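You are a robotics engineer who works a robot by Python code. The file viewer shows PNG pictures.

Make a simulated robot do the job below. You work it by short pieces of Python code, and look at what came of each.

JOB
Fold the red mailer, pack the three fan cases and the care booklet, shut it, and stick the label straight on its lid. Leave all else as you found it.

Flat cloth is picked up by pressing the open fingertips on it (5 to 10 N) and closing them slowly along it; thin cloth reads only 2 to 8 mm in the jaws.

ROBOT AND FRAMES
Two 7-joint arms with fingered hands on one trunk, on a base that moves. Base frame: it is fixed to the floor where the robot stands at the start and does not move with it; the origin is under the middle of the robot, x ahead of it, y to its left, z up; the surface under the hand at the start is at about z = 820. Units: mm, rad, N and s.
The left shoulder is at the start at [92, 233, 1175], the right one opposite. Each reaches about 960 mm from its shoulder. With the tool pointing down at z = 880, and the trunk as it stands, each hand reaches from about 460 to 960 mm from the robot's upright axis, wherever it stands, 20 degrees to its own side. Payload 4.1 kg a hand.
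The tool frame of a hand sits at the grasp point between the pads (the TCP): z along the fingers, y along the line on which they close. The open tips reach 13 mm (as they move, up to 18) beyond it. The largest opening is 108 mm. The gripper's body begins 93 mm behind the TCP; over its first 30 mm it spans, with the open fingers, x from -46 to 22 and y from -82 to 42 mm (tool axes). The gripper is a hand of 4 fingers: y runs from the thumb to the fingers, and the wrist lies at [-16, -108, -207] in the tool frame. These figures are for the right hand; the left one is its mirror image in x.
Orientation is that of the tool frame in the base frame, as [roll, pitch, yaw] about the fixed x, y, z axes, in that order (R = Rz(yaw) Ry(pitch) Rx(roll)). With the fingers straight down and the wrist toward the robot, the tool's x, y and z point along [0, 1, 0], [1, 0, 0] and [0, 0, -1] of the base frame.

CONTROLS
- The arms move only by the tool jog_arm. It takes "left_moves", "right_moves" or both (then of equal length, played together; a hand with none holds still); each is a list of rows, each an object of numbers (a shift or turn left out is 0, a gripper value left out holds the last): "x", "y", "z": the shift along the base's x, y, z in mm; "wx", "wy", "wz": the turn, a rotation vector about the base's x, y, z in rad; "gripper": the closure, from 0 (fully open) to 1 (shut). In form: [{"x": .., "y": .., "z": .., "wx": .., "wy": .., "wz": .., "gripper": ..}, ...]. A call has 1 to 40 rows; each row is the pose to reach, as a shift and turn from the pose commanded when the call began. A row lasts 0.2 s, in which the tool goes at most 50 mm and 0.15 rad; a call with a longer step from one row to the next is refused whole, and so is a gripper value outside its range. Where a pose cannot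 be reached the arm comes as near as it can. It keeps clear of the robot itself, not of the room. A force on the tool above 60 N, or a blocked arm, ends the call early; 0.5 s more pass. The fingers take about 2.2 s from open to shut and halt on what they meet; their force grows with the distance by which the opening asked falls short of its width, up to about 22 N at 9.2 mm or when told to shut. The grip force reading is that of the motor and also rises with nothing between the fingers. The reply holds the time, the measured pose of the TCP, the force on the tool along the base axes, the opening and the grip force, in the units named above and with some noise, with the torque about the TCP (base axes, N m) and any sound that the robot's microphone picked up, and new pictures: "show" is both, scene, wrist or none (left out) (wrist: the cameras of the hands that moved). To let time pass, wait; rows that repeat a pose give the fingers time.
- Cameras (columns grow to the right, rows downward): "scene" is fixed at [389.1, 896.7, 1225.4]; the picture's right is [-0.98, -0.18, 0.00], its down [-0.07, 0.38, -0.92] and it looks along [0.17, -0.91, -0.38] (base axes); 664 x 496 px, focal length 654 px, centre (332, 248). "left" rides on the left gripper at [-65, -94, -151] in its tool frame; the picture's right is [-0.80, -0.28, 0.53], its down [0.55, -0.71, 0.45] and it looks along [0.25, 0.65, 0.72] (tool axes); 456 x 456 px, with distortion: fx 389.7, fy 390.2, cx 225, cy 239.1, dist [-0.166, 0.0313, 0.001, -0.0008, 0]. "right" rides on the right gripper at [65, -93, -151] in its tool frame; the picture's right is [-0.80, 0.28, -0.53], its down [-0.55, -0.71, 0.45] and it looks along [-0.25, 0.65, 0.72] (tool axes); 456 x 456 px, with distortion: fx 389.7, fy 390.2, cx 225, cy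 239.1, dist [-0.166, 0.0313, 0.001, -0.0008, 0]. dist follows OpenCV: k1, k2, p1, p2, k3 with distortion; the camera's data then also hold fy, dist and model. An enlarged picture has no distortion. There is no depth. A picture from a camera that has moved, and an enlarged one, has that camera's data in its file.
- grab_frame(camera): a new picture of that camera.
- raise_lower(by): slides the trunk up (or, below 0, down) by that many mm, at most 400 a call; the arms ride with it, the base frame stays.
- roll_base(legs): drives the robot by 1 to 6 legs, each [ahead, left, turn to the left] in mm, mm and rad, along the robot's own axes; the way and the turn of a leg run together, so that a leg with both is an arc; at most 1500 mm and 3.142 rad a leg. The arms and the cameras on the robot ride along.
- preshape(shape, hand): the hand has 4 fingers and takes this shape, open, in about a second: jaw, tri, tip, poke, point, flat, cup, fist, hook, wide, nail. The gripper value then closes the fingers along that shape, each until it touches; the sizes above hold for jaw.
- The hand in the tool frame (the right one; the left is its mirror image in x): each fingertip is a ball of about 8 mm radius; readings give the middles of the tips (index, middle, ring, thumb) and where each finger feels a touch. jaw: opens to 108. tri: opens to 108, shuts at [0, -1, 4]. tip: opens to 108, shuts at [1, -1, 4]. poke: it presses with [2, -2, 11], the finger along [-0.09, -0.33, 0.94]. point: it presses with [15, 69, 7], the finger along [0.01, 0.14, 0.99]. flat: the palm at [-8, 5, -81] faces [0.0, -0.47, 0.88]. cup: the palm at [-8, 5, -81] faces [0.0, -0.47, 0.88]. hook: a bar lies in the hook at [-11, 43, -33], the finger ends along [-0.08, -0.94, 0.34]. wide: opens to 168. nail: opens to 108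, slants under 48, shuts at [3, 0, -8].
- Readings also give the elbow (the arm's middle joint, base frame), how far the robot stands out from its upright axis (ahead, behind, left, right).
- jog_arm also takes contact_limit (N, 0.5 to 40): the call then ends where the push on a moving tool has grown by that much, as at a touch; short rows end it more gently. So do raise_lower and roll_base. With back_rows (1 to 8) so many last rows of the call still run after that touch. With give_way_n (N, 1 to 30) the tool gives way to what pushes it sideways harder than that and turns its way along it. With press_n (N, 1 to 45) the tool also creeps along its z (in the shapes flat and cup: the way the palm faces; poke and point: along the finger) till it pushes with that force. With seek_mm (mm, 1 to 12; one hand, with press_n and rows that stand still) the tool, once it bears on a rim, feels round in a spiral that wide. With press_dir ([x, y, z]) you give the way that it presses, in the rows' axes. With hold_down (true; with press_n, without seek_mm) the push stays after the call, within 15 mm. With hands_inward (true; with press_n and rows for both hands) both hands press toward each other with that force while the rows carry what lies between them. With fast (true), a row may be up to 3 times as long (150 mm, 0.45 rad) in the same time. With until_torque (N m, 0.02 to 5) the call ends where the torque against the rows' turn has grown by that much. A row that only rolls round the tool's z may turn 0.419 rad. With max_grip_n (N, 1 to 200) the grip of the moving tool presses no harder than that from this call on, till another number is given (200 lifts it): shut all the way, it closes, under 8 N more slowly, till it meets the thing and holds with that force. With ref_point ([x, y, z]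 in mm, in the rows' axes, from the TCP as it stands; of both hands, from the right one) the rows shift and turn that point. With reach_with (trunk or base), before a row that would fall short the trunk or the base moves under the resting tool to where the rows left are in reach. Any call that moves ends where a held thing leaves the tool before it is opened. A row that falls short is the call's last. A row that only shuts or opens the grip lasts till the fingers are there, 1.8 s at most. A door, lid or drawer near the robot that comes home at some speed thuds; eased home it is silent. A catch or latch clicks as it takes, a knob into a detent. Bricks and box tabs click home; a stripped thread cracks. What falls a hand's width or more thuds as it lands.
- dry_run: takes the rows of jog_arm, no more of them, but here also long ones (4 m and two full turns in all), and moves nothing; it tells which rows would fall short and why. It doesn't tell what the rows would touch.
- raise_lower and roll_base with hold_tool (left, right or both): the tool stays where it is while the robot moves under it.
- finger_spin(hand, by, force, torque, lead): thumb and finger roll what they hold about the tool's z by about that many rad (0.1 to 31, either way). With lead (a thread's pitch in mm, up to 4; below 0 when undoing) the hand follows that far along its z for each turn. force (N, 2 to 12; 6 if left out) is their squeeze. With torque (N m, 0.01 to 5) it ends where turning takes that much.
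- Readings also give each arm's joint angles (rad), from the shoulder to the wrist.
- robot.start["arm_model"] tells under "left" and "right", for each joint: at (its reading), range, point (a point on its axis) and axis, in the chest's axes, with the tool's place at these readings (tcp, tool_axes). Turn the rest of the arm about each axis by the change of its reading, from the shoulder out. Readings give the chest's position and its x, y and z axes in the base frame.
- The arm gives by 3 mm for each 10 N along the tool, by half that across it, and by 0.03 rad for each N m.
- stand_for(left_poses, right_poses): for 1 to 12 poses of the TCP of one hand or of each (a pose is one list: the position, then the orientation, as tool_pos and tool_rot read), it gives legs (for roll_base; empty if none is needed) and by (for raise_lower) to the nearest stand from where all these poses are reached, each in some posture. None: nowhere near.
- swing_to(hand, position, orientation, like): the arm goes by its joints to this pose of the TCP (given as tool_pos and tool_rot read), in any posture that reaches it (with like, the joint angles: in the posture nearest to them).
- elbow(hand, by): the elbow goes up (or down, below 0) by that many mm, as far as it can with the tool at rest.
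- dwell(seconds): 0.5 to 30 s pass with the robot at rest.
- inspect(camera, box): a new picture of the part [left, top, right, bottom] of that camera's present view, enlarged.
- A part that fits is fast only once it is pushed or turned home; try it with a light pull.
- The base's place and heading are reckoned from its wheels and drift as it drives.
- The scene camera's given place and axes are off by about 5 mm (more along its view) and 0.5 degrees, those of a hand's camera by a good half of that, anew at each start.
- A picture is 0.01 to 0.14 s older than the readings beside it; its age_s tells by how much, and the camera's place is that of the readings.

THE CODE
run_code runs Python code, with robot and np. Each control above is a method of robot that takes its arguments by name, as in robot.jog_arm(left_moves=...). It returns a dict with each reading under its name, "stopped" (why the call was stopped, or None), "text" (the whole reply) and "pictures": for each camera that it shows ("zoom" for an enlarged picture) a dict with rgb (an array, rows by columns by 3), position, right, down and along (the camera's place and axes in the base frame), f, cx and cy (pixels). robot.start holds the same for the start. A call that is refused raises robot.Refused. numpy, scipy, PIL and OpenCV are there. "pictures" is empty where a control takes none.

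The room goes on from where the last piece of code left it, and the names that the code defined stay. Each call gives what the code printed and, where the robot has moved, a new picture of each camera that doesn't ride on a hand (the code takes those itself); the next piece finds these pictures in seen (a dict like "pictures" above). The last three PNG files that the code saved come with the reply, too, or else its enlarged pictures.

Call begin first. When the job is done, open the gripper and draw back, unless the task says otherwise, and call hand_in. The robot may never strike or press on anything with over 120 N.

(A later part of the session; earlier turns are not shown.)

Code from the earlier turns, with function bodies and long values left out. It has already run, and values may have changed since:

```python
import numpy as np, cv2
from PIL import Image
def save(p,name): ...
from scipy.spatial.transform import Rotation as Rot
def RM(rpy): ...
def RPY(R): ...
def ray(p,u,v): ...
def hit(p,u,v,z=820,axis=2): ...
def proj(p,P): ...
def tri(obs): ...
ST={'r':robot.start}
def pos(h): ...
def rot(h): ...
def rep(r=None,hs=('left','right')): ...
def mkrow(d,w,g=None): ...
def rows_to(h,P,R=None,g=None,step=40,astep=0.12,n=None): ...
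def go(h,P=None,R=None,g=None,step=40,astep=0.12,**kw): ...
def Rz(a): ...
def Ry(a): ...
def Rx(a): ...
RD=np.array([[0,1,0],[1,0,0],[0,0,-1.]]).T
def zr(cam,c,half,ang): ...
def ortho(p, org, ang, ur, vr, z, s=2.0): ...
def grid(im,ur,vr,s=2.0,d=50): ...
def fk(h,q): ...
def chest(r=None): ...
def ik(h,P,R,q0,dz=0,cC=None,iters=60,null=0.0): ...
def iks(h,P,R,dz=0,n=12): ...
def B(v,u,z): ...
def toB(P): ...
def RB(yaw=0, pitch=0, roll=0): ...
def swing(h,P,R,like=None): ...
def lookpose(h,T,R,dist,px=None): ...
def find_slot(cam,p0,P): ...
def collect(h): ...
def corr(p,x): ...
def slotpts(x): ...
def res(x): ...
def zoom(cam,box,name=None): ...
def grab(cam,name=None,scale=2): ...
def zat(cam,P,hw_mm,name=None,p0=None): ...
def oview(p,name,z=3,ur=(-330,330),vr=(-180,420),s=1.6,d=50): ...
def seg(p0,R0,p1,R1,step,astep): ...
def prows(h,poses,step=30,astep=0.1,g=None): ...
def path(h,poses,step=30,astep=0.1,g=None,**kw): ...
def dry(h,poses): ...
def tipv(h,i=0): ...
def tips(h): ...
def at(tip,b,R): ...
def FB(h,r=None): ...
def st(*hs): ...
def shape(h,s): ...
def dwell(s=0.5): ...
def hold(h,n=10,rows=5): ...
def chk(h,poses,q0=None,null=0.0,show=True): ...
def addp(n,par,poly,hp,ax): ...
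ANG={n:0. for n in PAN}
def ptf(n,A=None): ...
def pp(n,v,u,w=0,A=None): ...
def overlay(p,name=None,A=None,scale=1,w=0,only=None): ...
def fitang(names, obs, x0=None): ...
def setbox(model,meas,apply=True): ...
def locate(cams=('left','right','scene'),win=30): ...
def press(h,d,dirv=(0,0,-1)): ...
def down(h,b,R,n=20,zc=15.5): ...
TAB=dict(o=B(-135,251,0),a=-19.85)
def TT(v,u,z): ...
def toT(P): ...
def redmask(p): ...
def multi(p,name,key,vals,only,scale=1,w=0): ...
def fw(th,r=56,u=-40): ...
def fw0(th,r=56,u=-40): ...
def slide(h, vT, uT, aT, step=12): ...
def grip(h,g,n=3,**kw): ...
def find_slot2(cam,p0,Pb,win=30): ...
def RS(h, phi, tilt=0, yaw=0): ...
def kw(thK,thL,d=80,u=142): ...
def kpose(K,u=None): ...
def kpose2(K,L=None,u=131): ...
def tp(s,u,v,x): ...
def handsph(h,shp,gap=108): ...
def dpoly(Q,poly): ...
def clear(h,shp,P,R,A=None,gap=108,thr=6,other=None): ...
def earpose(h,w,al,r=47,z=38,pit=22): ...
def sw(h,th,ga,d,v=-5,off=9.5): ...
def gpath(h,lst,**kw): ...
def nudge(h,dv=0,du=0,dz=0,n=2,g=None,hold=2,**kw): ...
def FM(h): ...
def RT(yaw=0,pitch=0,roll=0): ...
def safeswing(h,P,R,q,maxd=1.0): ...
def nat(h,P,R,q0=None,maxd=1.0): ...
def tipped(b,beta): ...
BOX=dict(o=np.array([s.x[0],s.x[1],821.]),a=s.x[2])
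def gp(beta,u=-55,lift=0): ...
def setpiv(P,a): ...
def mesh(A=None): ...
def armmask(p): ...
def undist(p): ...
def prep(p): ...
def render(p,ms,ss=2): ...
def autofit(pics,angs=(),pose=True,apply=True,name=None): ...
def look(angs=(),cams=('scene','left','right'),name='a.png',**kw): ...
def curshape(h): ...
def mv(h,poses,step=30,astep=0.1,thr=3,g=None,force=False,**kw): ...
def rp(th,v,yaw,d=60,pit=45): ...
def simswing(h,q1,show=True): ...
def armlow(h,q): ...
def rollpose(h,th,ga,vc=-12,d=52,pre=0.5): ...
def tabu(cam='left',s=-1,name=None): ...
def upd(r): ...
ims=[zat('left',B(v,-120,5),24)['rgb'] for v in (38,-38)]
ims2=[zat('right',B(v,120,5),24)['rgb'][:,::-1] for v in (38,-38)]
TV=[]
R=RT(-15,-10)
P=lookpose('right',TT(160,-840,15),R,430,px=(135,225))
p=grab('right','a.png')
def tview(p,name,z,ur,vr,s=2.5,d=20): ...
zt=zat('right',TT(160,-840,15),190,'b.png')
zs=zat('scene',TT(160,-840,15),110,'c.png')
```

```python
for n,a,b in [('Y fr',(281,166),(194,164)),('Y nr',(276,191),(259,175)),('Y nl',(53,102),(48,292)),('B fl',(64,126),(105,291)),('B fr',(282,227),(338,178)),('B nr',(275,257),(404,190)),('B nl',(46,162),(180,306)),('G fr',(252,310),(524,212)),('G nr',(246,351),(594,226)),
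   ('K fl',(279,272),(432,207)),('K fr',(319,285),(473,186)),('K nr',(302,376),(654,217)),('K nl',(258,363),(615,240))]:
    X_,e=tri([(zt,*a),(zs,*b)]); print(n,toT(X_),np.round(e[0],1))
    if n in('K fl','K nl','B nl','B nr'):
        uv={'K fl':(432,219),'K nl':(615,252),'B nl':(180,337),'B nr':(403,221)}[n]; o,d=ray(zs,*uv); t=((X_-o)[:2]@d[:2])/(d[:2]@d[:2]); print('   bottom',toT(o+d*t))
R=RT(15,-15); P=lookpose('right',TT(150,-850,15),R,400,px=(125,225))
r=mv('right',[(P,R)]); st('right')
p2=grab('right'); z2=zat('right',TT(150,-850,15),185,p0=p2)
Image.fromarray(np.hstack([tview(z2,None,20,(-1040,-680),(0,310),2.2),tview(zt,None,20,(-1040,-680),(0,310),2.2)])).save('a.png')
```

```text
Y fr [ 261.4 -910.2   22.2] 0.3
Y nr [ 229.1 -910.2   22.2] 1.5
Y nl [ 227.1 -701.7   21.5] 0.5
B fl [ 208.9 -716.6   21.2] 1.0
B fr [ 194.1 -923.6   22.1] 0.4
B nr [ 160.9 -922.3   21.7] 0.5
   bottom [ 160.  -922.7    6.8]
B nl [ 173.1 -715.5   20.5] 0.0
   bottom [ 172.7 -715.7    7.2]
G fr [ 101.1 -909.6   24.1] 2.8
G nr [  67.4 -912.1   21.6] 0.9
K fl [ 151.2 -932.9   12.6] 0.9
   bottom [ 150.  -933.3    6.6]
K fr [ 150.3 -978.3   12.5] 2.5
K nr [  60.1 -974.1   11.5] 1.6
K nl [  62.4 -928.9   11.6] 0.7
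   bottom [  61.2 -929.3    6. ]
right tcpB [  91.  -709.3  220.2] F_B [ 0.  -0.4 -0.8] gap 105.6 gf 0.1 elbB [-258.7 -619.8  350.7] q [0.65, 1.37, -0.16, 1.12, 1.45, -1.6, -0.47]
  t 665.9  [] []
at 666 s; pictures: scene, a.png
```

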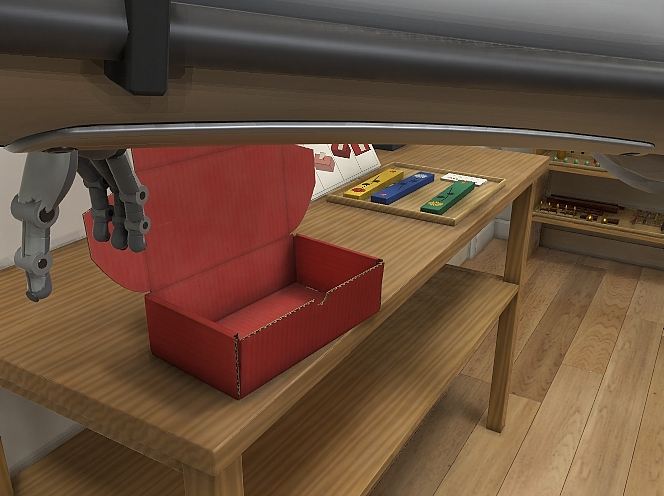

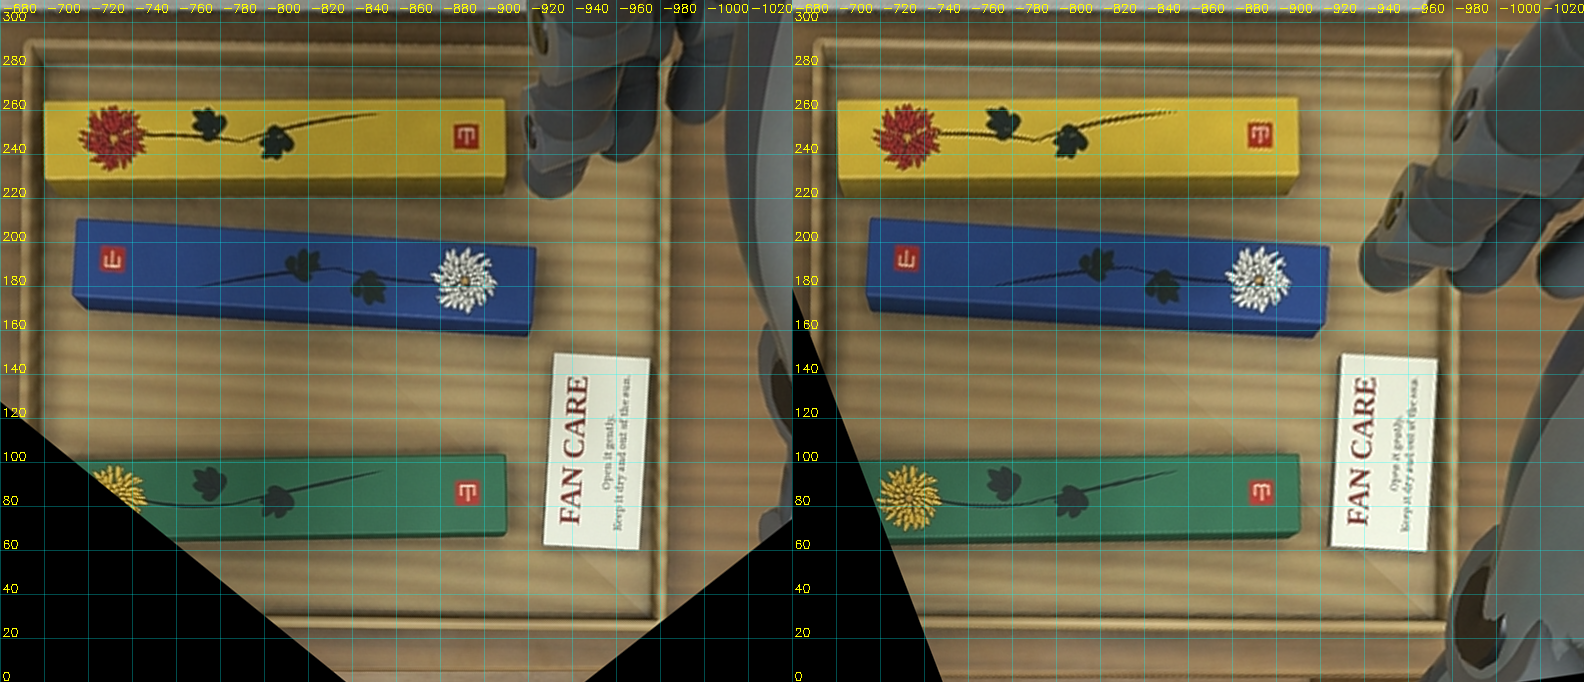

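```python
r=grip('left',0.55); R=RB(0,0)
r=mv('left',[(B(-85,100,170),RB(-20,0)),(B(-75,35,130),R),(B(-74,35,42),R)],step=25); st('left')
r=grip('left',1.0,3,max_grip_n=8)
slide('left',130,-235,-3)
r=grip('left',0.55); r=go('left',pos('left')+[0,0,100],step=25)
r=mv('left',[(B(-50,170,170),RB(-65,0))])
look(('K','lid'),cams=('scene','left')); print('box in table frame',toT(BOX['o']),BOX['a']-TAB['a'])
ITEM={'G':(84,-805.5,1.0),'B':(187,-818,-3.6),'Y':(247,-805,0.3)}
def graspose(k,z): 
    v,u,a=ITEM[k]; R=RT(a,0); return TT(v,u,z)+R@np.array([6.,0,0]),R
r=grip('right',0.52); print(r['right_finger_gap'],r['right_fingertips'])
chk('right',[graspose('G',120),graspose('G',20),graspose('B',20),graspose('Y',20)]);
```

```text
left tcpB [-70.7  34.9  42.7] F_B [-0.1 -0.   0. ] gap 48.2 gf 0.1 elbB [-264.6  355.8  129.2] q [0.7, 0.52, -1.15, 2.3, 0.24, -1.8, 1.35]
  t 672.9  [] []
[0.06, -0.03, -0.25] None
fit dv,du [2.  5.4] rot 3.8 {'K': 85.9, 'lid': -0.7} rms 0.169
box in table frame [ 132.2 -229.7    0. ] 0.7971167400123349
51.7 [[9.2, 32.9, 4.4], [-9.7, 32.6, 4.2], [-27.4, 34.4, 1.1], [-3.6, -34.1, 2.9]]
  [0.05, 1.32, 0.01, 1.82, 1.19, -1.06, 0.26] err 0.0 m 0.69 elb [-505.  -569.2  283.9] wr [-164.5 -585.6  326.9]
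  [0.04, 1.18, -0.1, 1.73, 1.05, -0.94, 0.22] err 0.2 m 0.78 elb [-506.2 -551.4  229.5] wr [-164.6 -585.6  227. ]
  [0.41, 1.07, -0.3, 1.38, 1.01, -0.97, 0.18] err 0.0 m 1.03 elb [-398.1 -521.3  220. ] wr [ -62.2 -590.9  226.9]
  [0.63, 0.98, -0.39, 1.13, 1.07, -0.97, -0.0] err 0.3 m 1.04 elb [-331.5 -490.1  228. ] wr [  -1.8 -585.9  226.9]
at 687 s; pictures: scene, a.png
```

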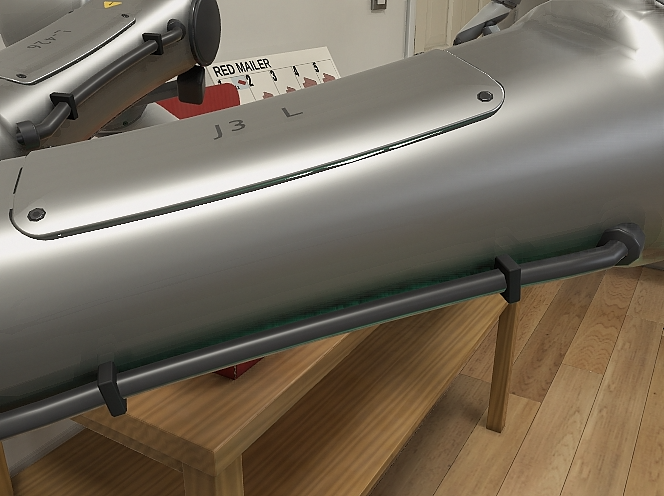

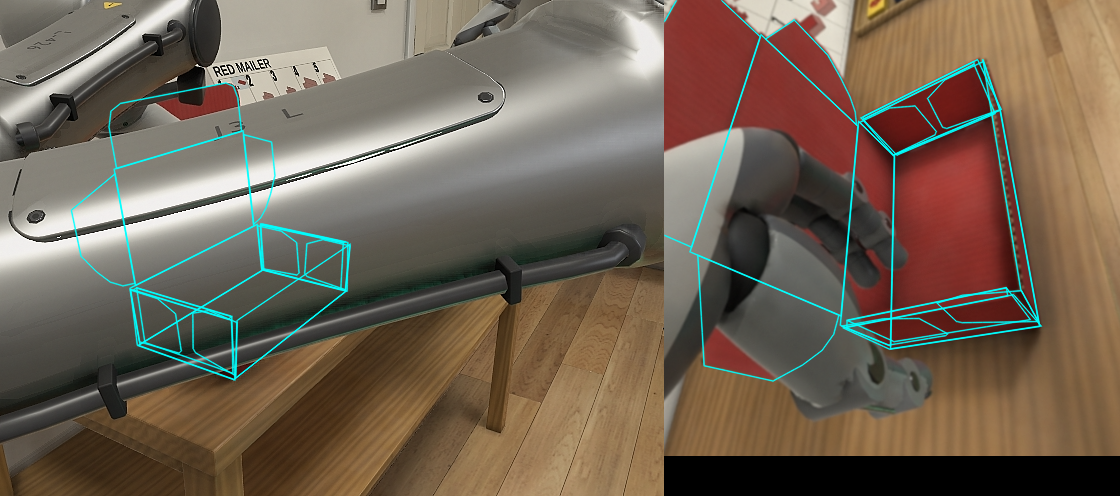

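```python
r=upd(robot.elbow(hand='left',by=230)); st('left')
P,R=graspose('G',75); r=mv('right',[(P+[0,0,80],R),(P,R)]); st('right')
p=grab('right'); zz=zat('right',TT(84,-805,20),120,p0=p); tview(zz,'a.png',21.5,(-930,-680),(30,140),3.5)
r=path('right',[graspose('G',34)],step=10); print([toT(B(*t)) for t in tips('right')])
```

```text
left tcpB [-39.6 165.2 171.8] F_B [ 0.3 -0.1 -0.8] gap 49.2 gf 0.0 elbB [-247.4  517.2  540.9] q [1.85, 1.2, -1.97, 2.2, 1.62, -0.39, 0.11]
  t 688.5  [] []
right tcpB [ -53.6 -569.    74.5] F_B [0.6 0.5 0.1] gap 51.7 gf 0.2 elbB [-505.7 -552.   236.7] q [0.05, 1.2, 0.03, 1.79, 1.09, -1.08, 0.21]
  t 690.5  [] []
[array([ 113. , -789.7,   31.4]), array([ 113.1, -808.6,   31.6]), array([ 115.2, -826.3,   34.7]), array([  46.3, -803.7,   32.7])]
at 692 s; pictures: scene, a.png
```

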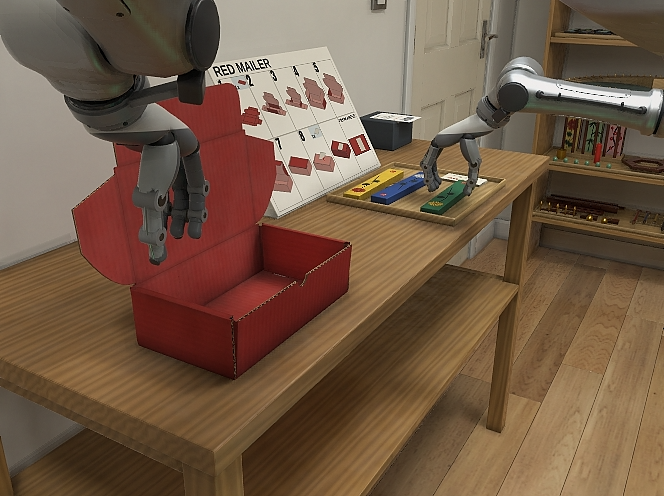

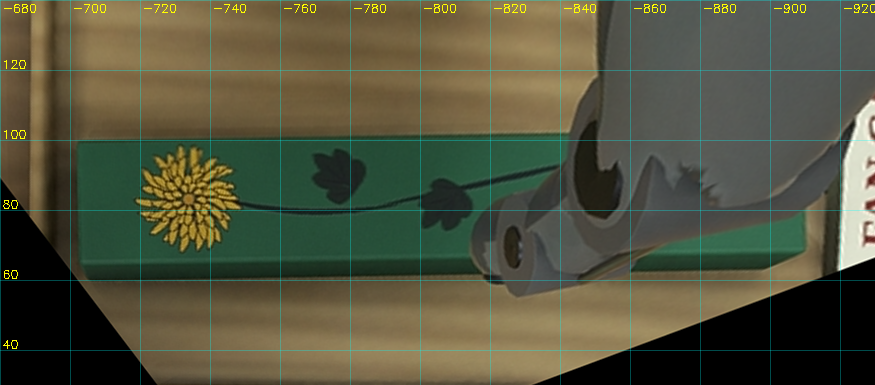

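```python
def settle(h,P,R=None,tol=0.9,n=3):
    for i in range(n):
        d=np.array(P)-pos(h); w=Rot.from_matrix(R@rot(h).T).as_rotvec() if R is not None else np.zeros(3)
        if np.linalg.norm(d)<tol and np.linalg.norm(w)<0.006: break
        k=1.0 if i==0 else 0.7
        upd(robot.jog_arm(**{h+'_moves':[mkrow(d*k,w*k)]*2}))
    return np.round(np.array(P)-pos(h),1)
def tipsT(h): return np.array([toT(B(*t)) for t in tips(h)]).round(1)
def pick(k,gap=52,n=10,up=1.5):
    print('err',settle('right',*graspose(k,34)))
    r=path('right',[graspose(k,12)],step=2,contact_limit=2.5); print(r['stopped'] is not None,tipsT('right').tolist())
    z=toT(pos('right'))[2]
    if z>22: raise RuntimeError('touched early')
    upd(robot.jog_arm(right_moves=[dict(z=up)]*2))
    r=grip('right',0.8,4,max_grip_n=n); st('right'); print(tipsT('right').tolist())
pick('G')
r=upd(robot.jog_arm(right_moves=[dict(z=z) for z in (4,10,20,35,55,80,110,110,110)])); st('right'); print(r['right_mean force'],r['right_torque'])
zat('scene',pos('right'),130,'a.png'); grab('right','b.png');
```

```text
err [ 0.3 -0.3 -0.3]
True [[118.1, -790.0, 11.8], [118.2, -808.9, 12.1], [120.3, -826.5, 15.2], [51.4, -804.0, 13.1]]
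right tcpB [ -56.8 -569.3   18. ] F_B [ 0.8  0.3 -0.3] gap 32.8 gf 10.3 elbB [-511.1 -541.4  208.2] q [0.03, 1.13, -0.03, 1.74, 1.02, -1.0, 0.18]
  t 698.5  [] ['right_touch: [[8.8, 18.2, 4.1], [-10.2, 17.1, 3.5], [-26.2, 16.5, 0.1], [-1.3, -18.7, 2.4]]']
[[105.8, -790.5, 14.0], [107.0, -809.7, 14.2], [107.9, -827.0, 18.2], [58.7, -802.4, 15.4]]
right tcpB [ -54.  -569.   128.9] F_B [-0.9 -0.8  0.2] gap 32.8 gf 10.1 elbB [-502.3 -564.3  267.5] q [0.06, 1.28, 0.08, 1.83, 1.17, -1.15, 0.23]
  t 700.8  [] ['right_touch: [[9.0, 18.1, 4.2], [-9.8, 16.6, 4.4], [-26.8, 17.2, 0.5], [-1.9, -19.0, 3.0]]']
[0.1, -0.11, -0.11] [0.0, -0.01, -0.04]
at 701 s; pictures: scene, a.png, b.png
```

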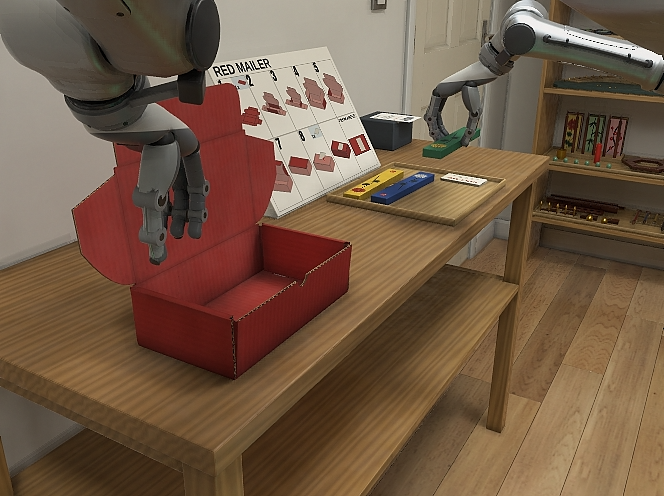

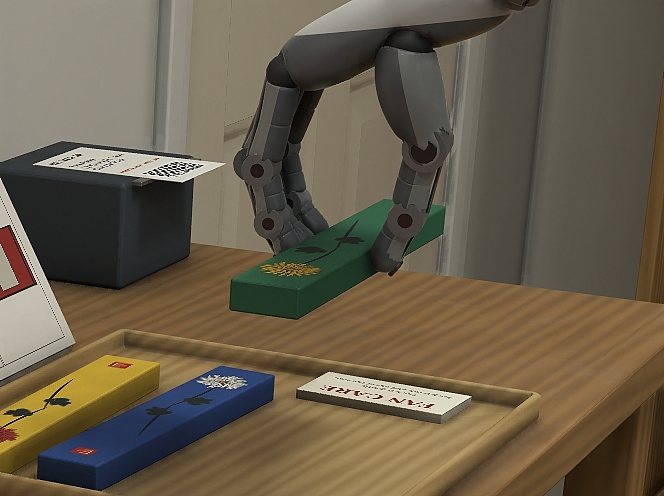

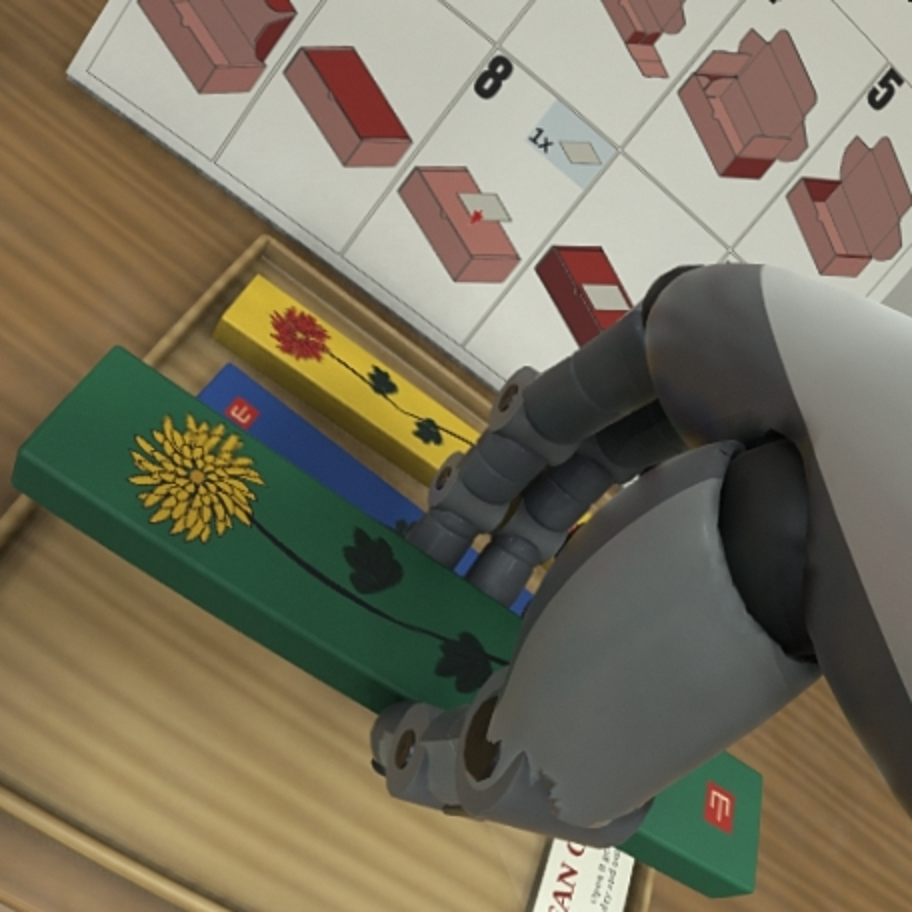

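```python
def inhand(col,ztop=-2.0):
    p=undist(grab('right')); hsv=cv2.cvtColor(p['rgb'],cv2.COLOR_RGB2HSV); H,S_=hsv[...,0].astype(int),hsv[...,1]
    lo,hi={'G':(60,90),'B':(100,125),'Y':(21,32)}[col]; m=(H>=lo)&(H<=hi)&(S_>(175 if col=='Y' else 100))
    P0,R0=pos('right'),rot('right'); xs=np.arange(-130,130,.5); ys=np.arange(-35,35,.5); xx,yy=np.meshgrid(xs,ys)
    q=proj(p,P0+np.c_[xx.ravel(),yy.ravel(),np.full(xx.size,ztop)]@R0.T).astype(np.float32)
    im=cv2.remap(p['rgb'],q[:,0].reshape(xx.shape),q[:,1].reshape(xx.shape),cv2.INTER_LINEAR); M=cv2.remap(m.astype(np.uint8),q[:,0].reshape(xx.shape),q[:,1].reshape(xx.shape),cv2.INTER_NEAREST)
    e=[(x,ys[np.nonzero(M[:,i])[0].max()]) for i,x in enumerate(xs) if 35<x<85 and M[:,i].any()]; e=np.array(e); k,b=np.polyfit(e[:,0],e[:,1],1)
    xe=xs[np.nonzero(M[len(ys)//2-6:len(ys)//2+6].any(0))[0].max()]
    return dict(ang=np.degrees(np.arctan(k)),y=b-17.5,x=xe-104),im
ih,im=inhand('G'); print(ih); Image.fromarray(cv2.resize(im,None,fx=2,fy=2)).save('a.png')
def placepose(ih,v,z,u=0):
    R=RB(ih['ang'],0); return B(v,u,z)-R@np.array([ih['x'],ih['y'],0]),R
P,R=placepose(ih,4,130); print(toB(P))
r=mv('left',[(B(-45,215,175),RB(-68,0))])
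r=mv('right',[(TT(90,-600,150),RT(0,0)),(P,R)]); print(settle('right',P,R))
print(clear('right','jaw',*placepose(ih,4,17),gap=42,thr=8))
overlay(grab('left'),'b.png',None,2); overlay(grab('right'),'c.png',None,2);
```

```text
{'ang': np.float64(0.595259408498433), 'y': np.float64(-1.5021645021645007), 'x': np.float64(-8.0)}
[  5.4   8.  130. ]
[-1.3 -0.6 -0.1]
base:m2=2 base:i2=2 base:t2=4 K:r0=8 K:r1=8 K:m1=8 TABLE:m2=5
at 710 s; pictures: scene, a.png, b.png, c.png
```

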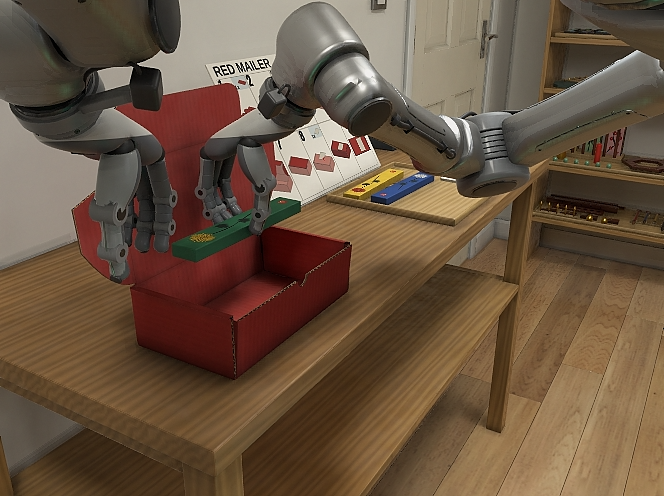

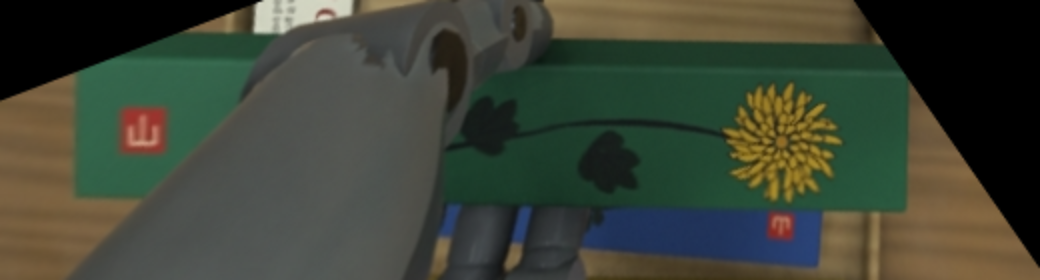

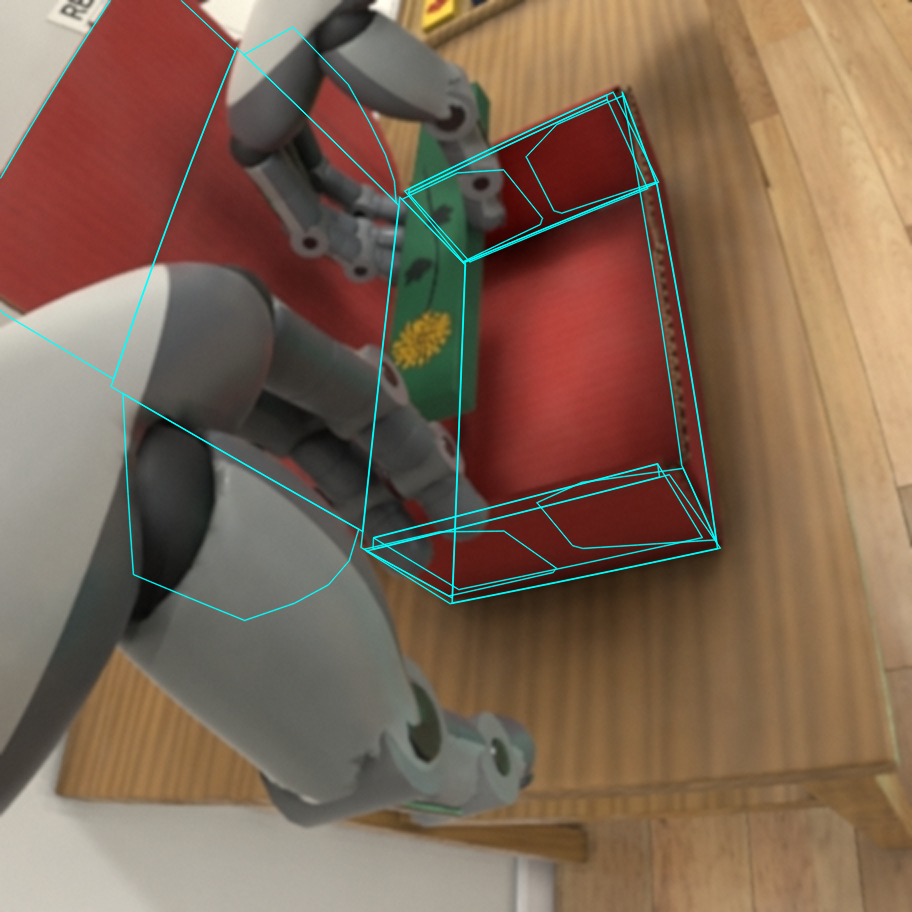

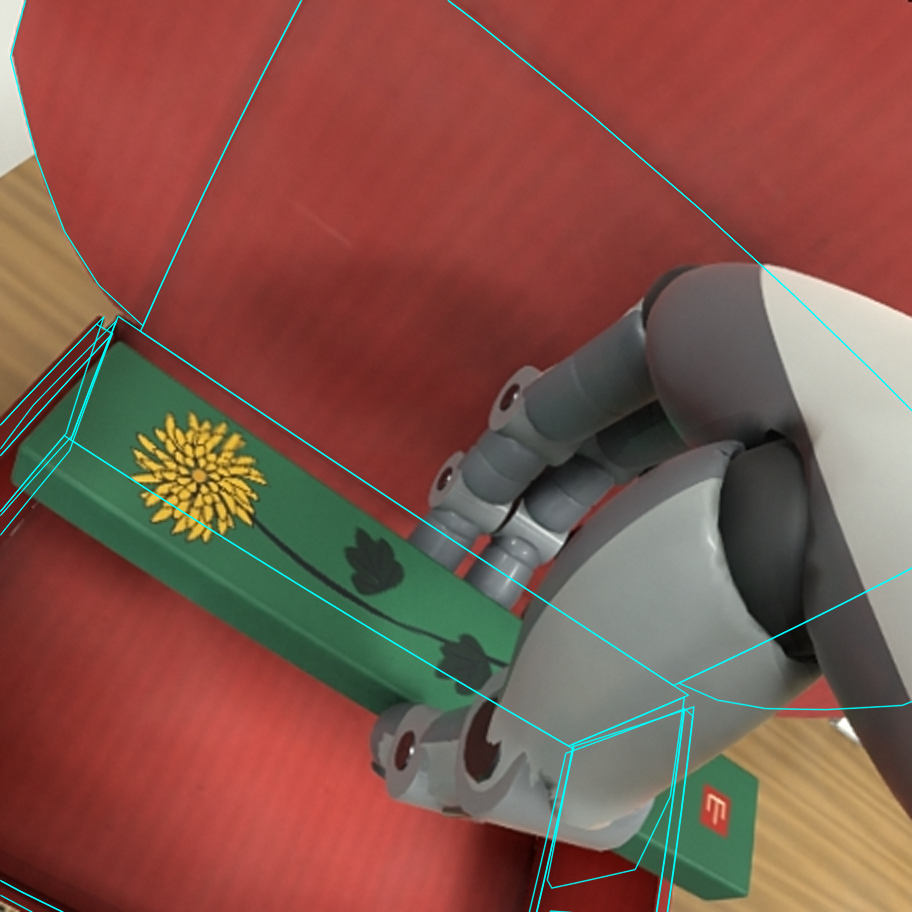

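```python
print(armlow('right',ST['r']['right_joint angles']),toT(ST['r']['right_elbow']))
def place(ih,v,zlow=10,u=0,g=0.6):
    r=path('right',[placepose(ih,v,85,u)],step=15,contact_limit=3); assert not r['stopped'],r['stopped']
    r=path('right',[placepose(ih,v,zlow+18,u)],step=5,contact_limit=3); assert not r['stopped'],r['stopped']
    print(settle('right',*placepose(ih,v,zlow+18,u)),armlow('right',ST['r']['right_joint angles']))
    r=path('right',[placepose(ih,v,zlow,u)],step=2,contact_limit=2); st('right')
    r=grip('right',g,3); print(r['right_finger_gap'])
    r=upd(robot.jog_arm(right_moves=[dict(z=z) for z in (5,15,30,55,85,115)]))
place(ih,4)
overlay(grab('left'),'a.png',None,2); overlay(grab('right'),'b.png',None,2);
```

```text
(118, 173) [ -75.3 -523.4  178.3]
[ 0.2 -0.6  0.5] (101, 162)
right tcpB [ 5.7  6.5 16.1] F_B [-0.2 -0.9 -0.5] gap 33.1 gf 9.8 elbB [-254.3 -302.2  129.4] q [0.75, 0.43, -1.02, 1.91, 0.26, -1.62, 1.24]
  t 718.1 stopped in row 8 (right hand): the force on the tool changed by as much as was asked; the commanded pose now lies on the row's line, as far along as the tool got ["stopped in row 8 (right hand): the force on the tool changed by as much as was asked; the commanded pose now lies on the row's line, as far along as the tool got"] ['right_touch: [[8.8, 17.2, 3.9], [-9.7, 17.2, 4.1], [-26.8, 17.4, 0.4], [-1.2, -19.1, 2.1]]']
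43.3
at 721 s; pictures: scene, a.png, b.png
```

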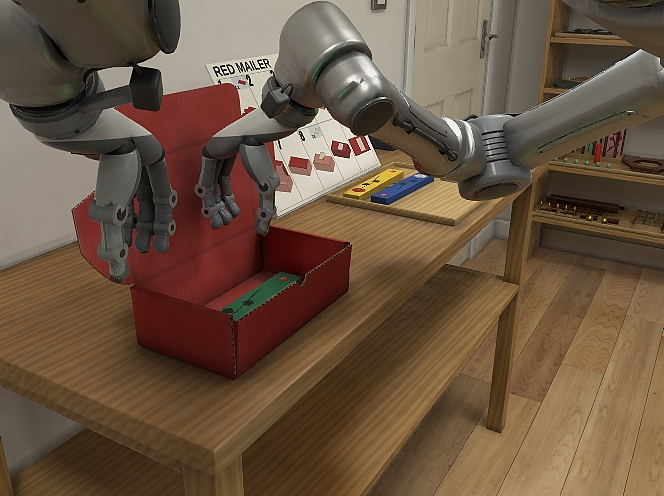

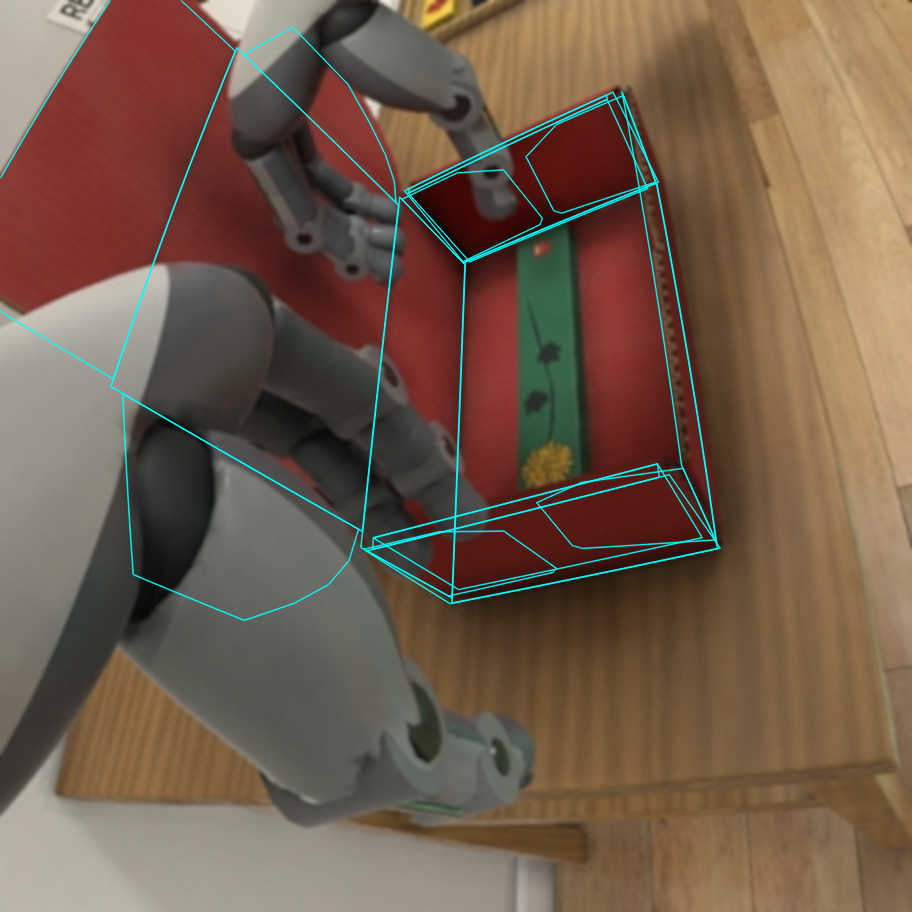

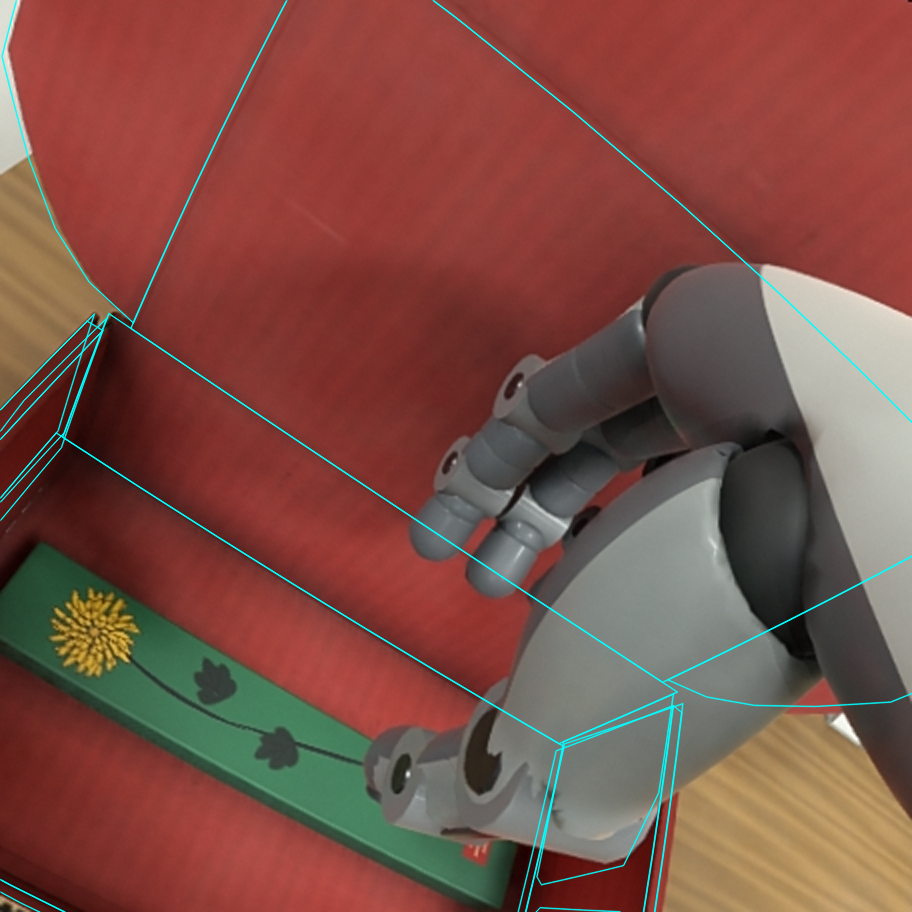

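```python
r=grip('right',0.58)
P,R=graspose('B',130); r=mv('right',[(TT(90,-560,160),RT(0,0)),(P,R)]); st('right')
r=shape('left','tip'); print(r['left_fingertips'])
Tmid=(tipv('left',0)+tipv('left',3))/2
RP=Rz(BOX['a'])@Ry(-16)@Rz(-86.6)@RD
for v in (-32,0,25):
    print(v,clear('left','tip',*at(Tmid,(v,0,12.5),RP),thr=12))
chk('left',[at(Tmid,(-32,0,120),RP),at(Tmid,(-32,0,12.5),RP),at(Tmid,(25,0,12.5),RP)]);
```

```text
right tcpB [  48.4 -583.5  129. ] F_B [0.2 0.2 0.2] gap 46.0 gf 0.1 elbB [-395.2 -534.4  259.6] q [0.47, 1.16, -0.17, 1.49, 1.07, -1.19, 0.2]
  t 727.1  [] []
[[0.3, 60.0, 3.3], [11.1, -4.1, -46.7], [26.3, -8.3, -55.6], [7.0, -59.9, 1.8]]
-32 base:i2=0 base:t2=2 F:i0=4 TABLE:i2=3
0 base:i2=0 base:t2=2 TABLE:i2=3
25 base:i2=0 base:t2=2 TABLE:i2=3
  [1.64, 0.8, -1.85, 2.09, 0.82, -0.46, 0.53] err 0.0 m 0.43 elb [-155.1  414.1  461. ] wr [-83.9 108.9 323.1]
  [1.39, 0.71, -1.83, 1.95, 0.58, -0.46, 0.55] err 0.0 m 0.57 elb [-149.9  411.5  359. ] wr [-83.9 108.9 215.6]
  [1.48, 0.66, -1.92, 1.78, 0.75, -0.3, 0.46] err 0.4 m 0.65 elb [-139.4  384.4  384.8] wr [-26.9 109.  215.7]
at 728 s; pictures: scene
```

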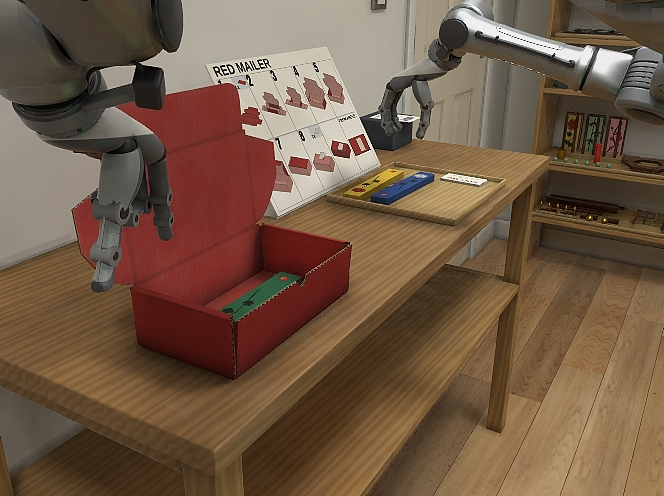

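```python
r=robot.dwell(seconds=0.5)
print(r['text'])
```

```text
clock: 728.5
left_tool_pos: [659.8, 399.4, 997.6]
left_tool_rot: [-3.14, 0.0, 0.052]
left_wrist_force: [-0.5, -0.4, 0.5]
left_mean force: [-0.18, -0.07, 0.14]
left_torque: [0.0, -0.01, 0.0]
left_finger_gap: 100.8
left_finger_force: 0.1
left_shape: tip
left_fingertips: [[0.2, 61.1, 3.4], [10.6, -3.7, -51.2], [27.0, -6.9, -60.3], [7.2, -61.2, 1.9]]
left_joint angles: [1.82, 1.318, -1.943, 2.218, 1.749, -0.447, -0.065]
left_elbow: [547.5, 797.6, 1356.0]
right_tool_pos: [485.9, -387.3, 950.7]
right_tool_rot: [3.138, -0.005, 1.16]
right_wrist_force: [-0.4, 0.4, 0.3]
right_mean force: [0.06, -0.26, -0.21]
right_torque: [-0.02, 0.05, 0.02]
right_finger_gap: 46.0
right_finger_force: 0.0
right_shape: jaw
right_fingertips: [[9.6, 31.1, 3.8], [-10.1, 30.8, 4.0], [-27.9, 31.4, -0.1], [-2.6, -30.6, 2.9]]
right_joint angles: [0.471, 1.157, -0.173, 1.489, 1.07, -1.187, 0.201]
right_elbow: [84.0, -195.5, 1080.6]
trunk travel left (down, up): [-702.0, 238.0]
robot x, y, heading: [71.0, 420.2, -0.358]
stands out: [736.0, 289.0, 594.0, 668.0]
chest position: [78.4, 417.9, 1197.3]
chest axes: [[0.938, -0.3465, -0.0038], [0.3465, 0.938, 0.0009], [0.0032, -0.0022, 1.0]]
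at 729 s; pictures: scene
```

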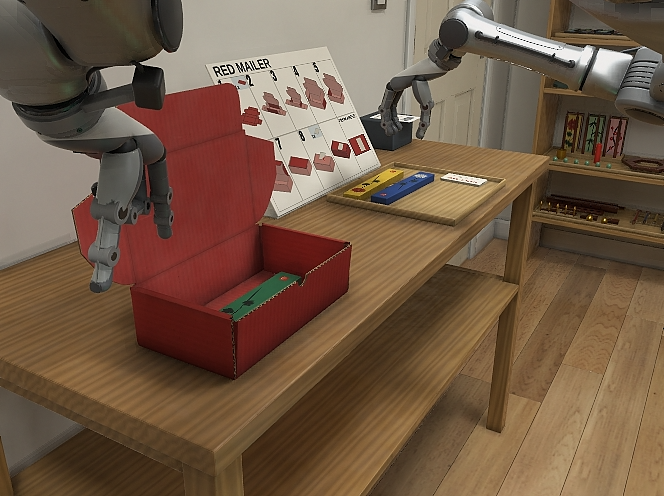

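```python
p=grab('left','l.png'); p2=grab('right','r.png')
z=robot.inspect(camera='scene',box=[200,40,390,225])
from PIL import Image
Image.fromarray(z['pictures']['zoom']['rgb']).save('card.png')
print(z['pictures']['zoom']['rgb'].shape)
print(BOX,ANG,TAB, Tmid if 'Tmid' in globals() else None)
```

```text
(496, 664, 3)
{'o': array([632.1, 180.6, 821. ]), 'a': np.float64(-19.052883259987667)} {'base': 0.0, 'F': 85, 'K': np.float64(85.88318919322697), 'lid': np.float64(-0.6961804175290056), 'tuck': 0.0, 'eFL': 97, 'eKL': 89, 'dL': 0.0, 'oL': 90, 'sL': 85, 'iL': 95, 'eFR': 90, 'eKR': 91, 'dR': 0.0, 'oR': 90, 'sR': 82, 'iR': 98} {'o': array([585.7, 441.6, 821. ]), 'a': -19.85} [3.6 0.1 2.5]
at 732 s; pictures: l.png, r.png, card.png
```

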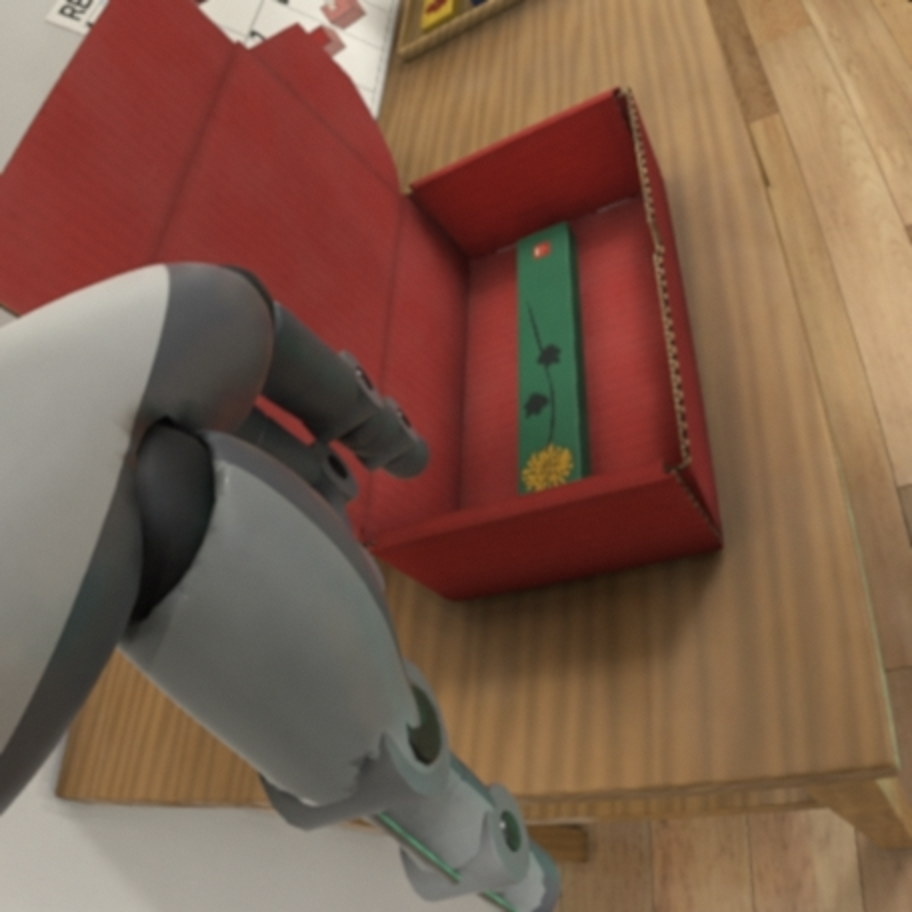

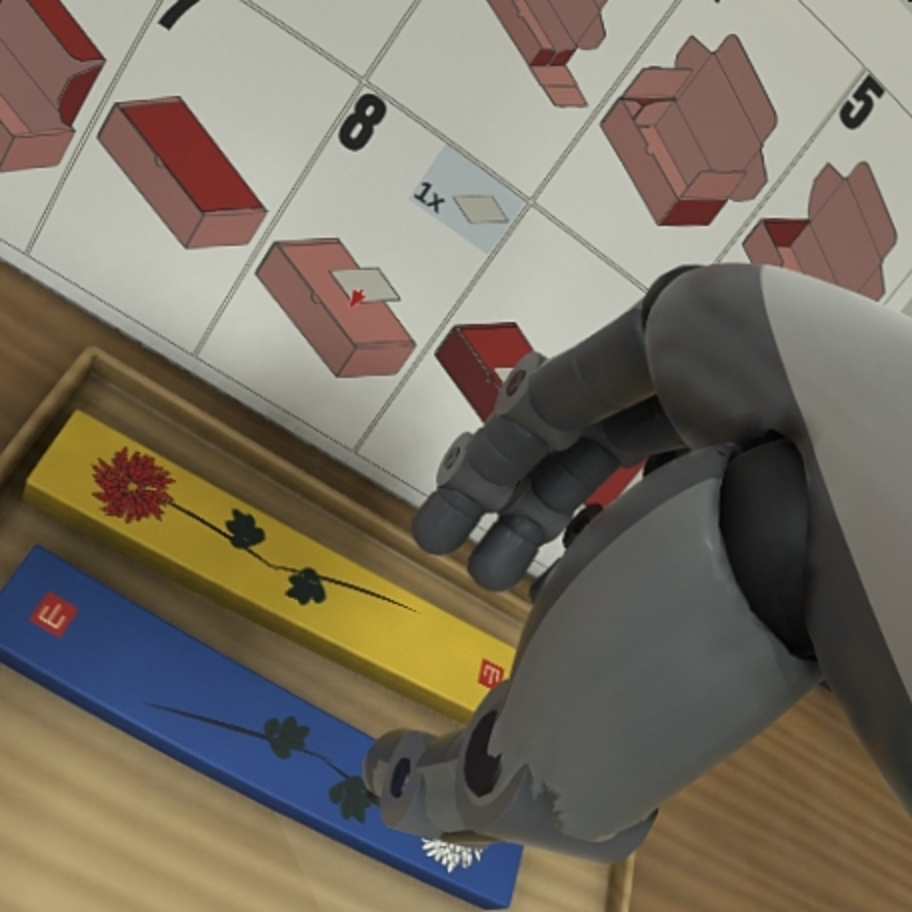

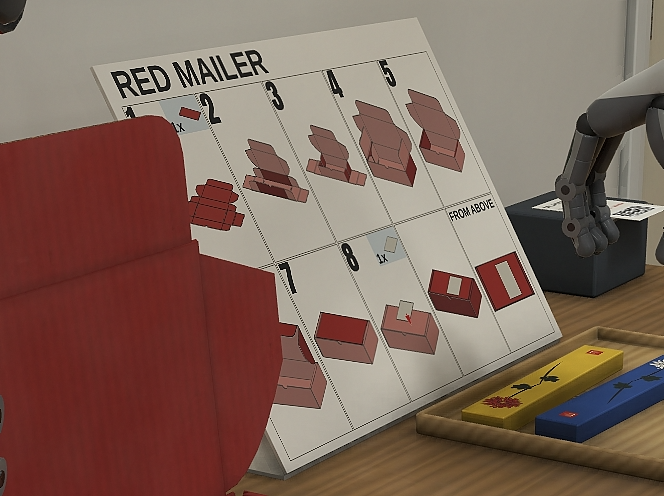

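```python
RP=Rz(BOX['a'])@Ry(-16)@Rz(-86.6)@RD
ps=[at(Tmid,(-28,0,140),RP),at(Tmid,(-28,0,60),RP),at(Tmid,(-28,0,12.5),RP),at(Tmid,(25,0,12.5),RP)]
chk('left',ps)
for P,R in ps: print(clear('left','tip',P,R,None,100.8,8), [ (toB(P+R@np.array(t))).round(0).tolist() for t in (ST['r']['left_fingertips'][0],ST['r']['left_fingertips'][3])])
print(dry('left',ps))
```

```text
[1.71, 0.81, -1.87, 2.09, 0.88, -0.43, 0.52] err 0.0 m 0.42 elb [-158.7  411.2  483.8] wr [-79.9 108.9 343.1]
  [1.5, 0.75, -1.85, 2.01, 0.68, -0.45, 0.55] err 0.0 m 0.51 elb [-148.6  412.1  405.1] wr [-79.9 108.9 263.1]
  [1.39, 0.71, -1.84, 1.94, 0.6, -0.45, 0.54] err 0.0 m 0.58 elb [-149.3  410.1  360.5] wr [-79.9 108.9 215.6]
  [1.48, 0.66, -1.92, 1.78, 0.75, -0.3, 0.45] err 0.3 m 0.65 elb [-139.4  384.4  384.7] wr [-26.9 109.  215.7]
 [[-28.0, -60.0, 139.0], [-28.0, 60.0, 141.0]]
 [[-28.0, -60.0, 59.0], [-28.0, 60.0, 61.0]]
base:i2=-0 base:t2=2 F:i0=7 TABLE:i2=3 [[-28.0, -60.0, 12.0], [-28.0, 60.0, 13.0]]
base:i2=-0 base:t2=2 TABLE:i2=3 [[25.0, -60.0, 12.0], [25.0, 60.0, 13.0]]
every row is in reach
left fingertips at the last pose, as now bent (base frame): [[636.0, 114.0, 833.0], [649.0, 179.0, 886.0], [663.0, 178.0, 900.0], [675.0, 230.0, 834.0]]
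at 734 s; pictures: scene
```

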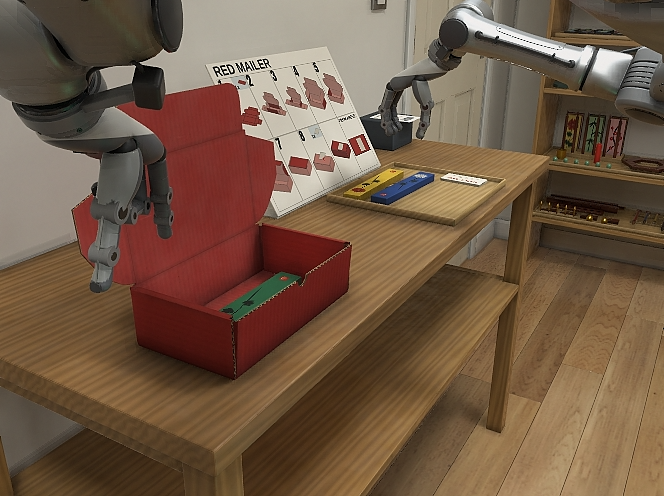

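```python
r=mv('left',[at(Tmid,(-30,120,160),RP),at(Tmid,(-28,0,140),RP),at(Tmid,(-28,0,95),RP)],step=25,astep=0.08); st('left')
print(settle('left',*at(Tmid,(-28,0,95),RP)),tips('left').round(1).tolist())
p=grab('left','l.png')
```

```text
left tcpB [-33.2  -0.8  95.4] F_B [ 0.4 -1.2  0.7] gap 100.8 gf 0.1 elbB [-154.5  428.5  415. ] q [1.52, 0.8, -1.74, 2.08, 0.84, -0.54, 0.43]
  t 739.6  [] []
[0.8 1.1 0. ] [[-28.4, -62.4, 94.5], [-36.7, 3.2, 148.5], [-23.6, 7.3, 161.6], [-28.2, 60.1, 95.3]]
at 742 s; pictures: scene, l.png
```

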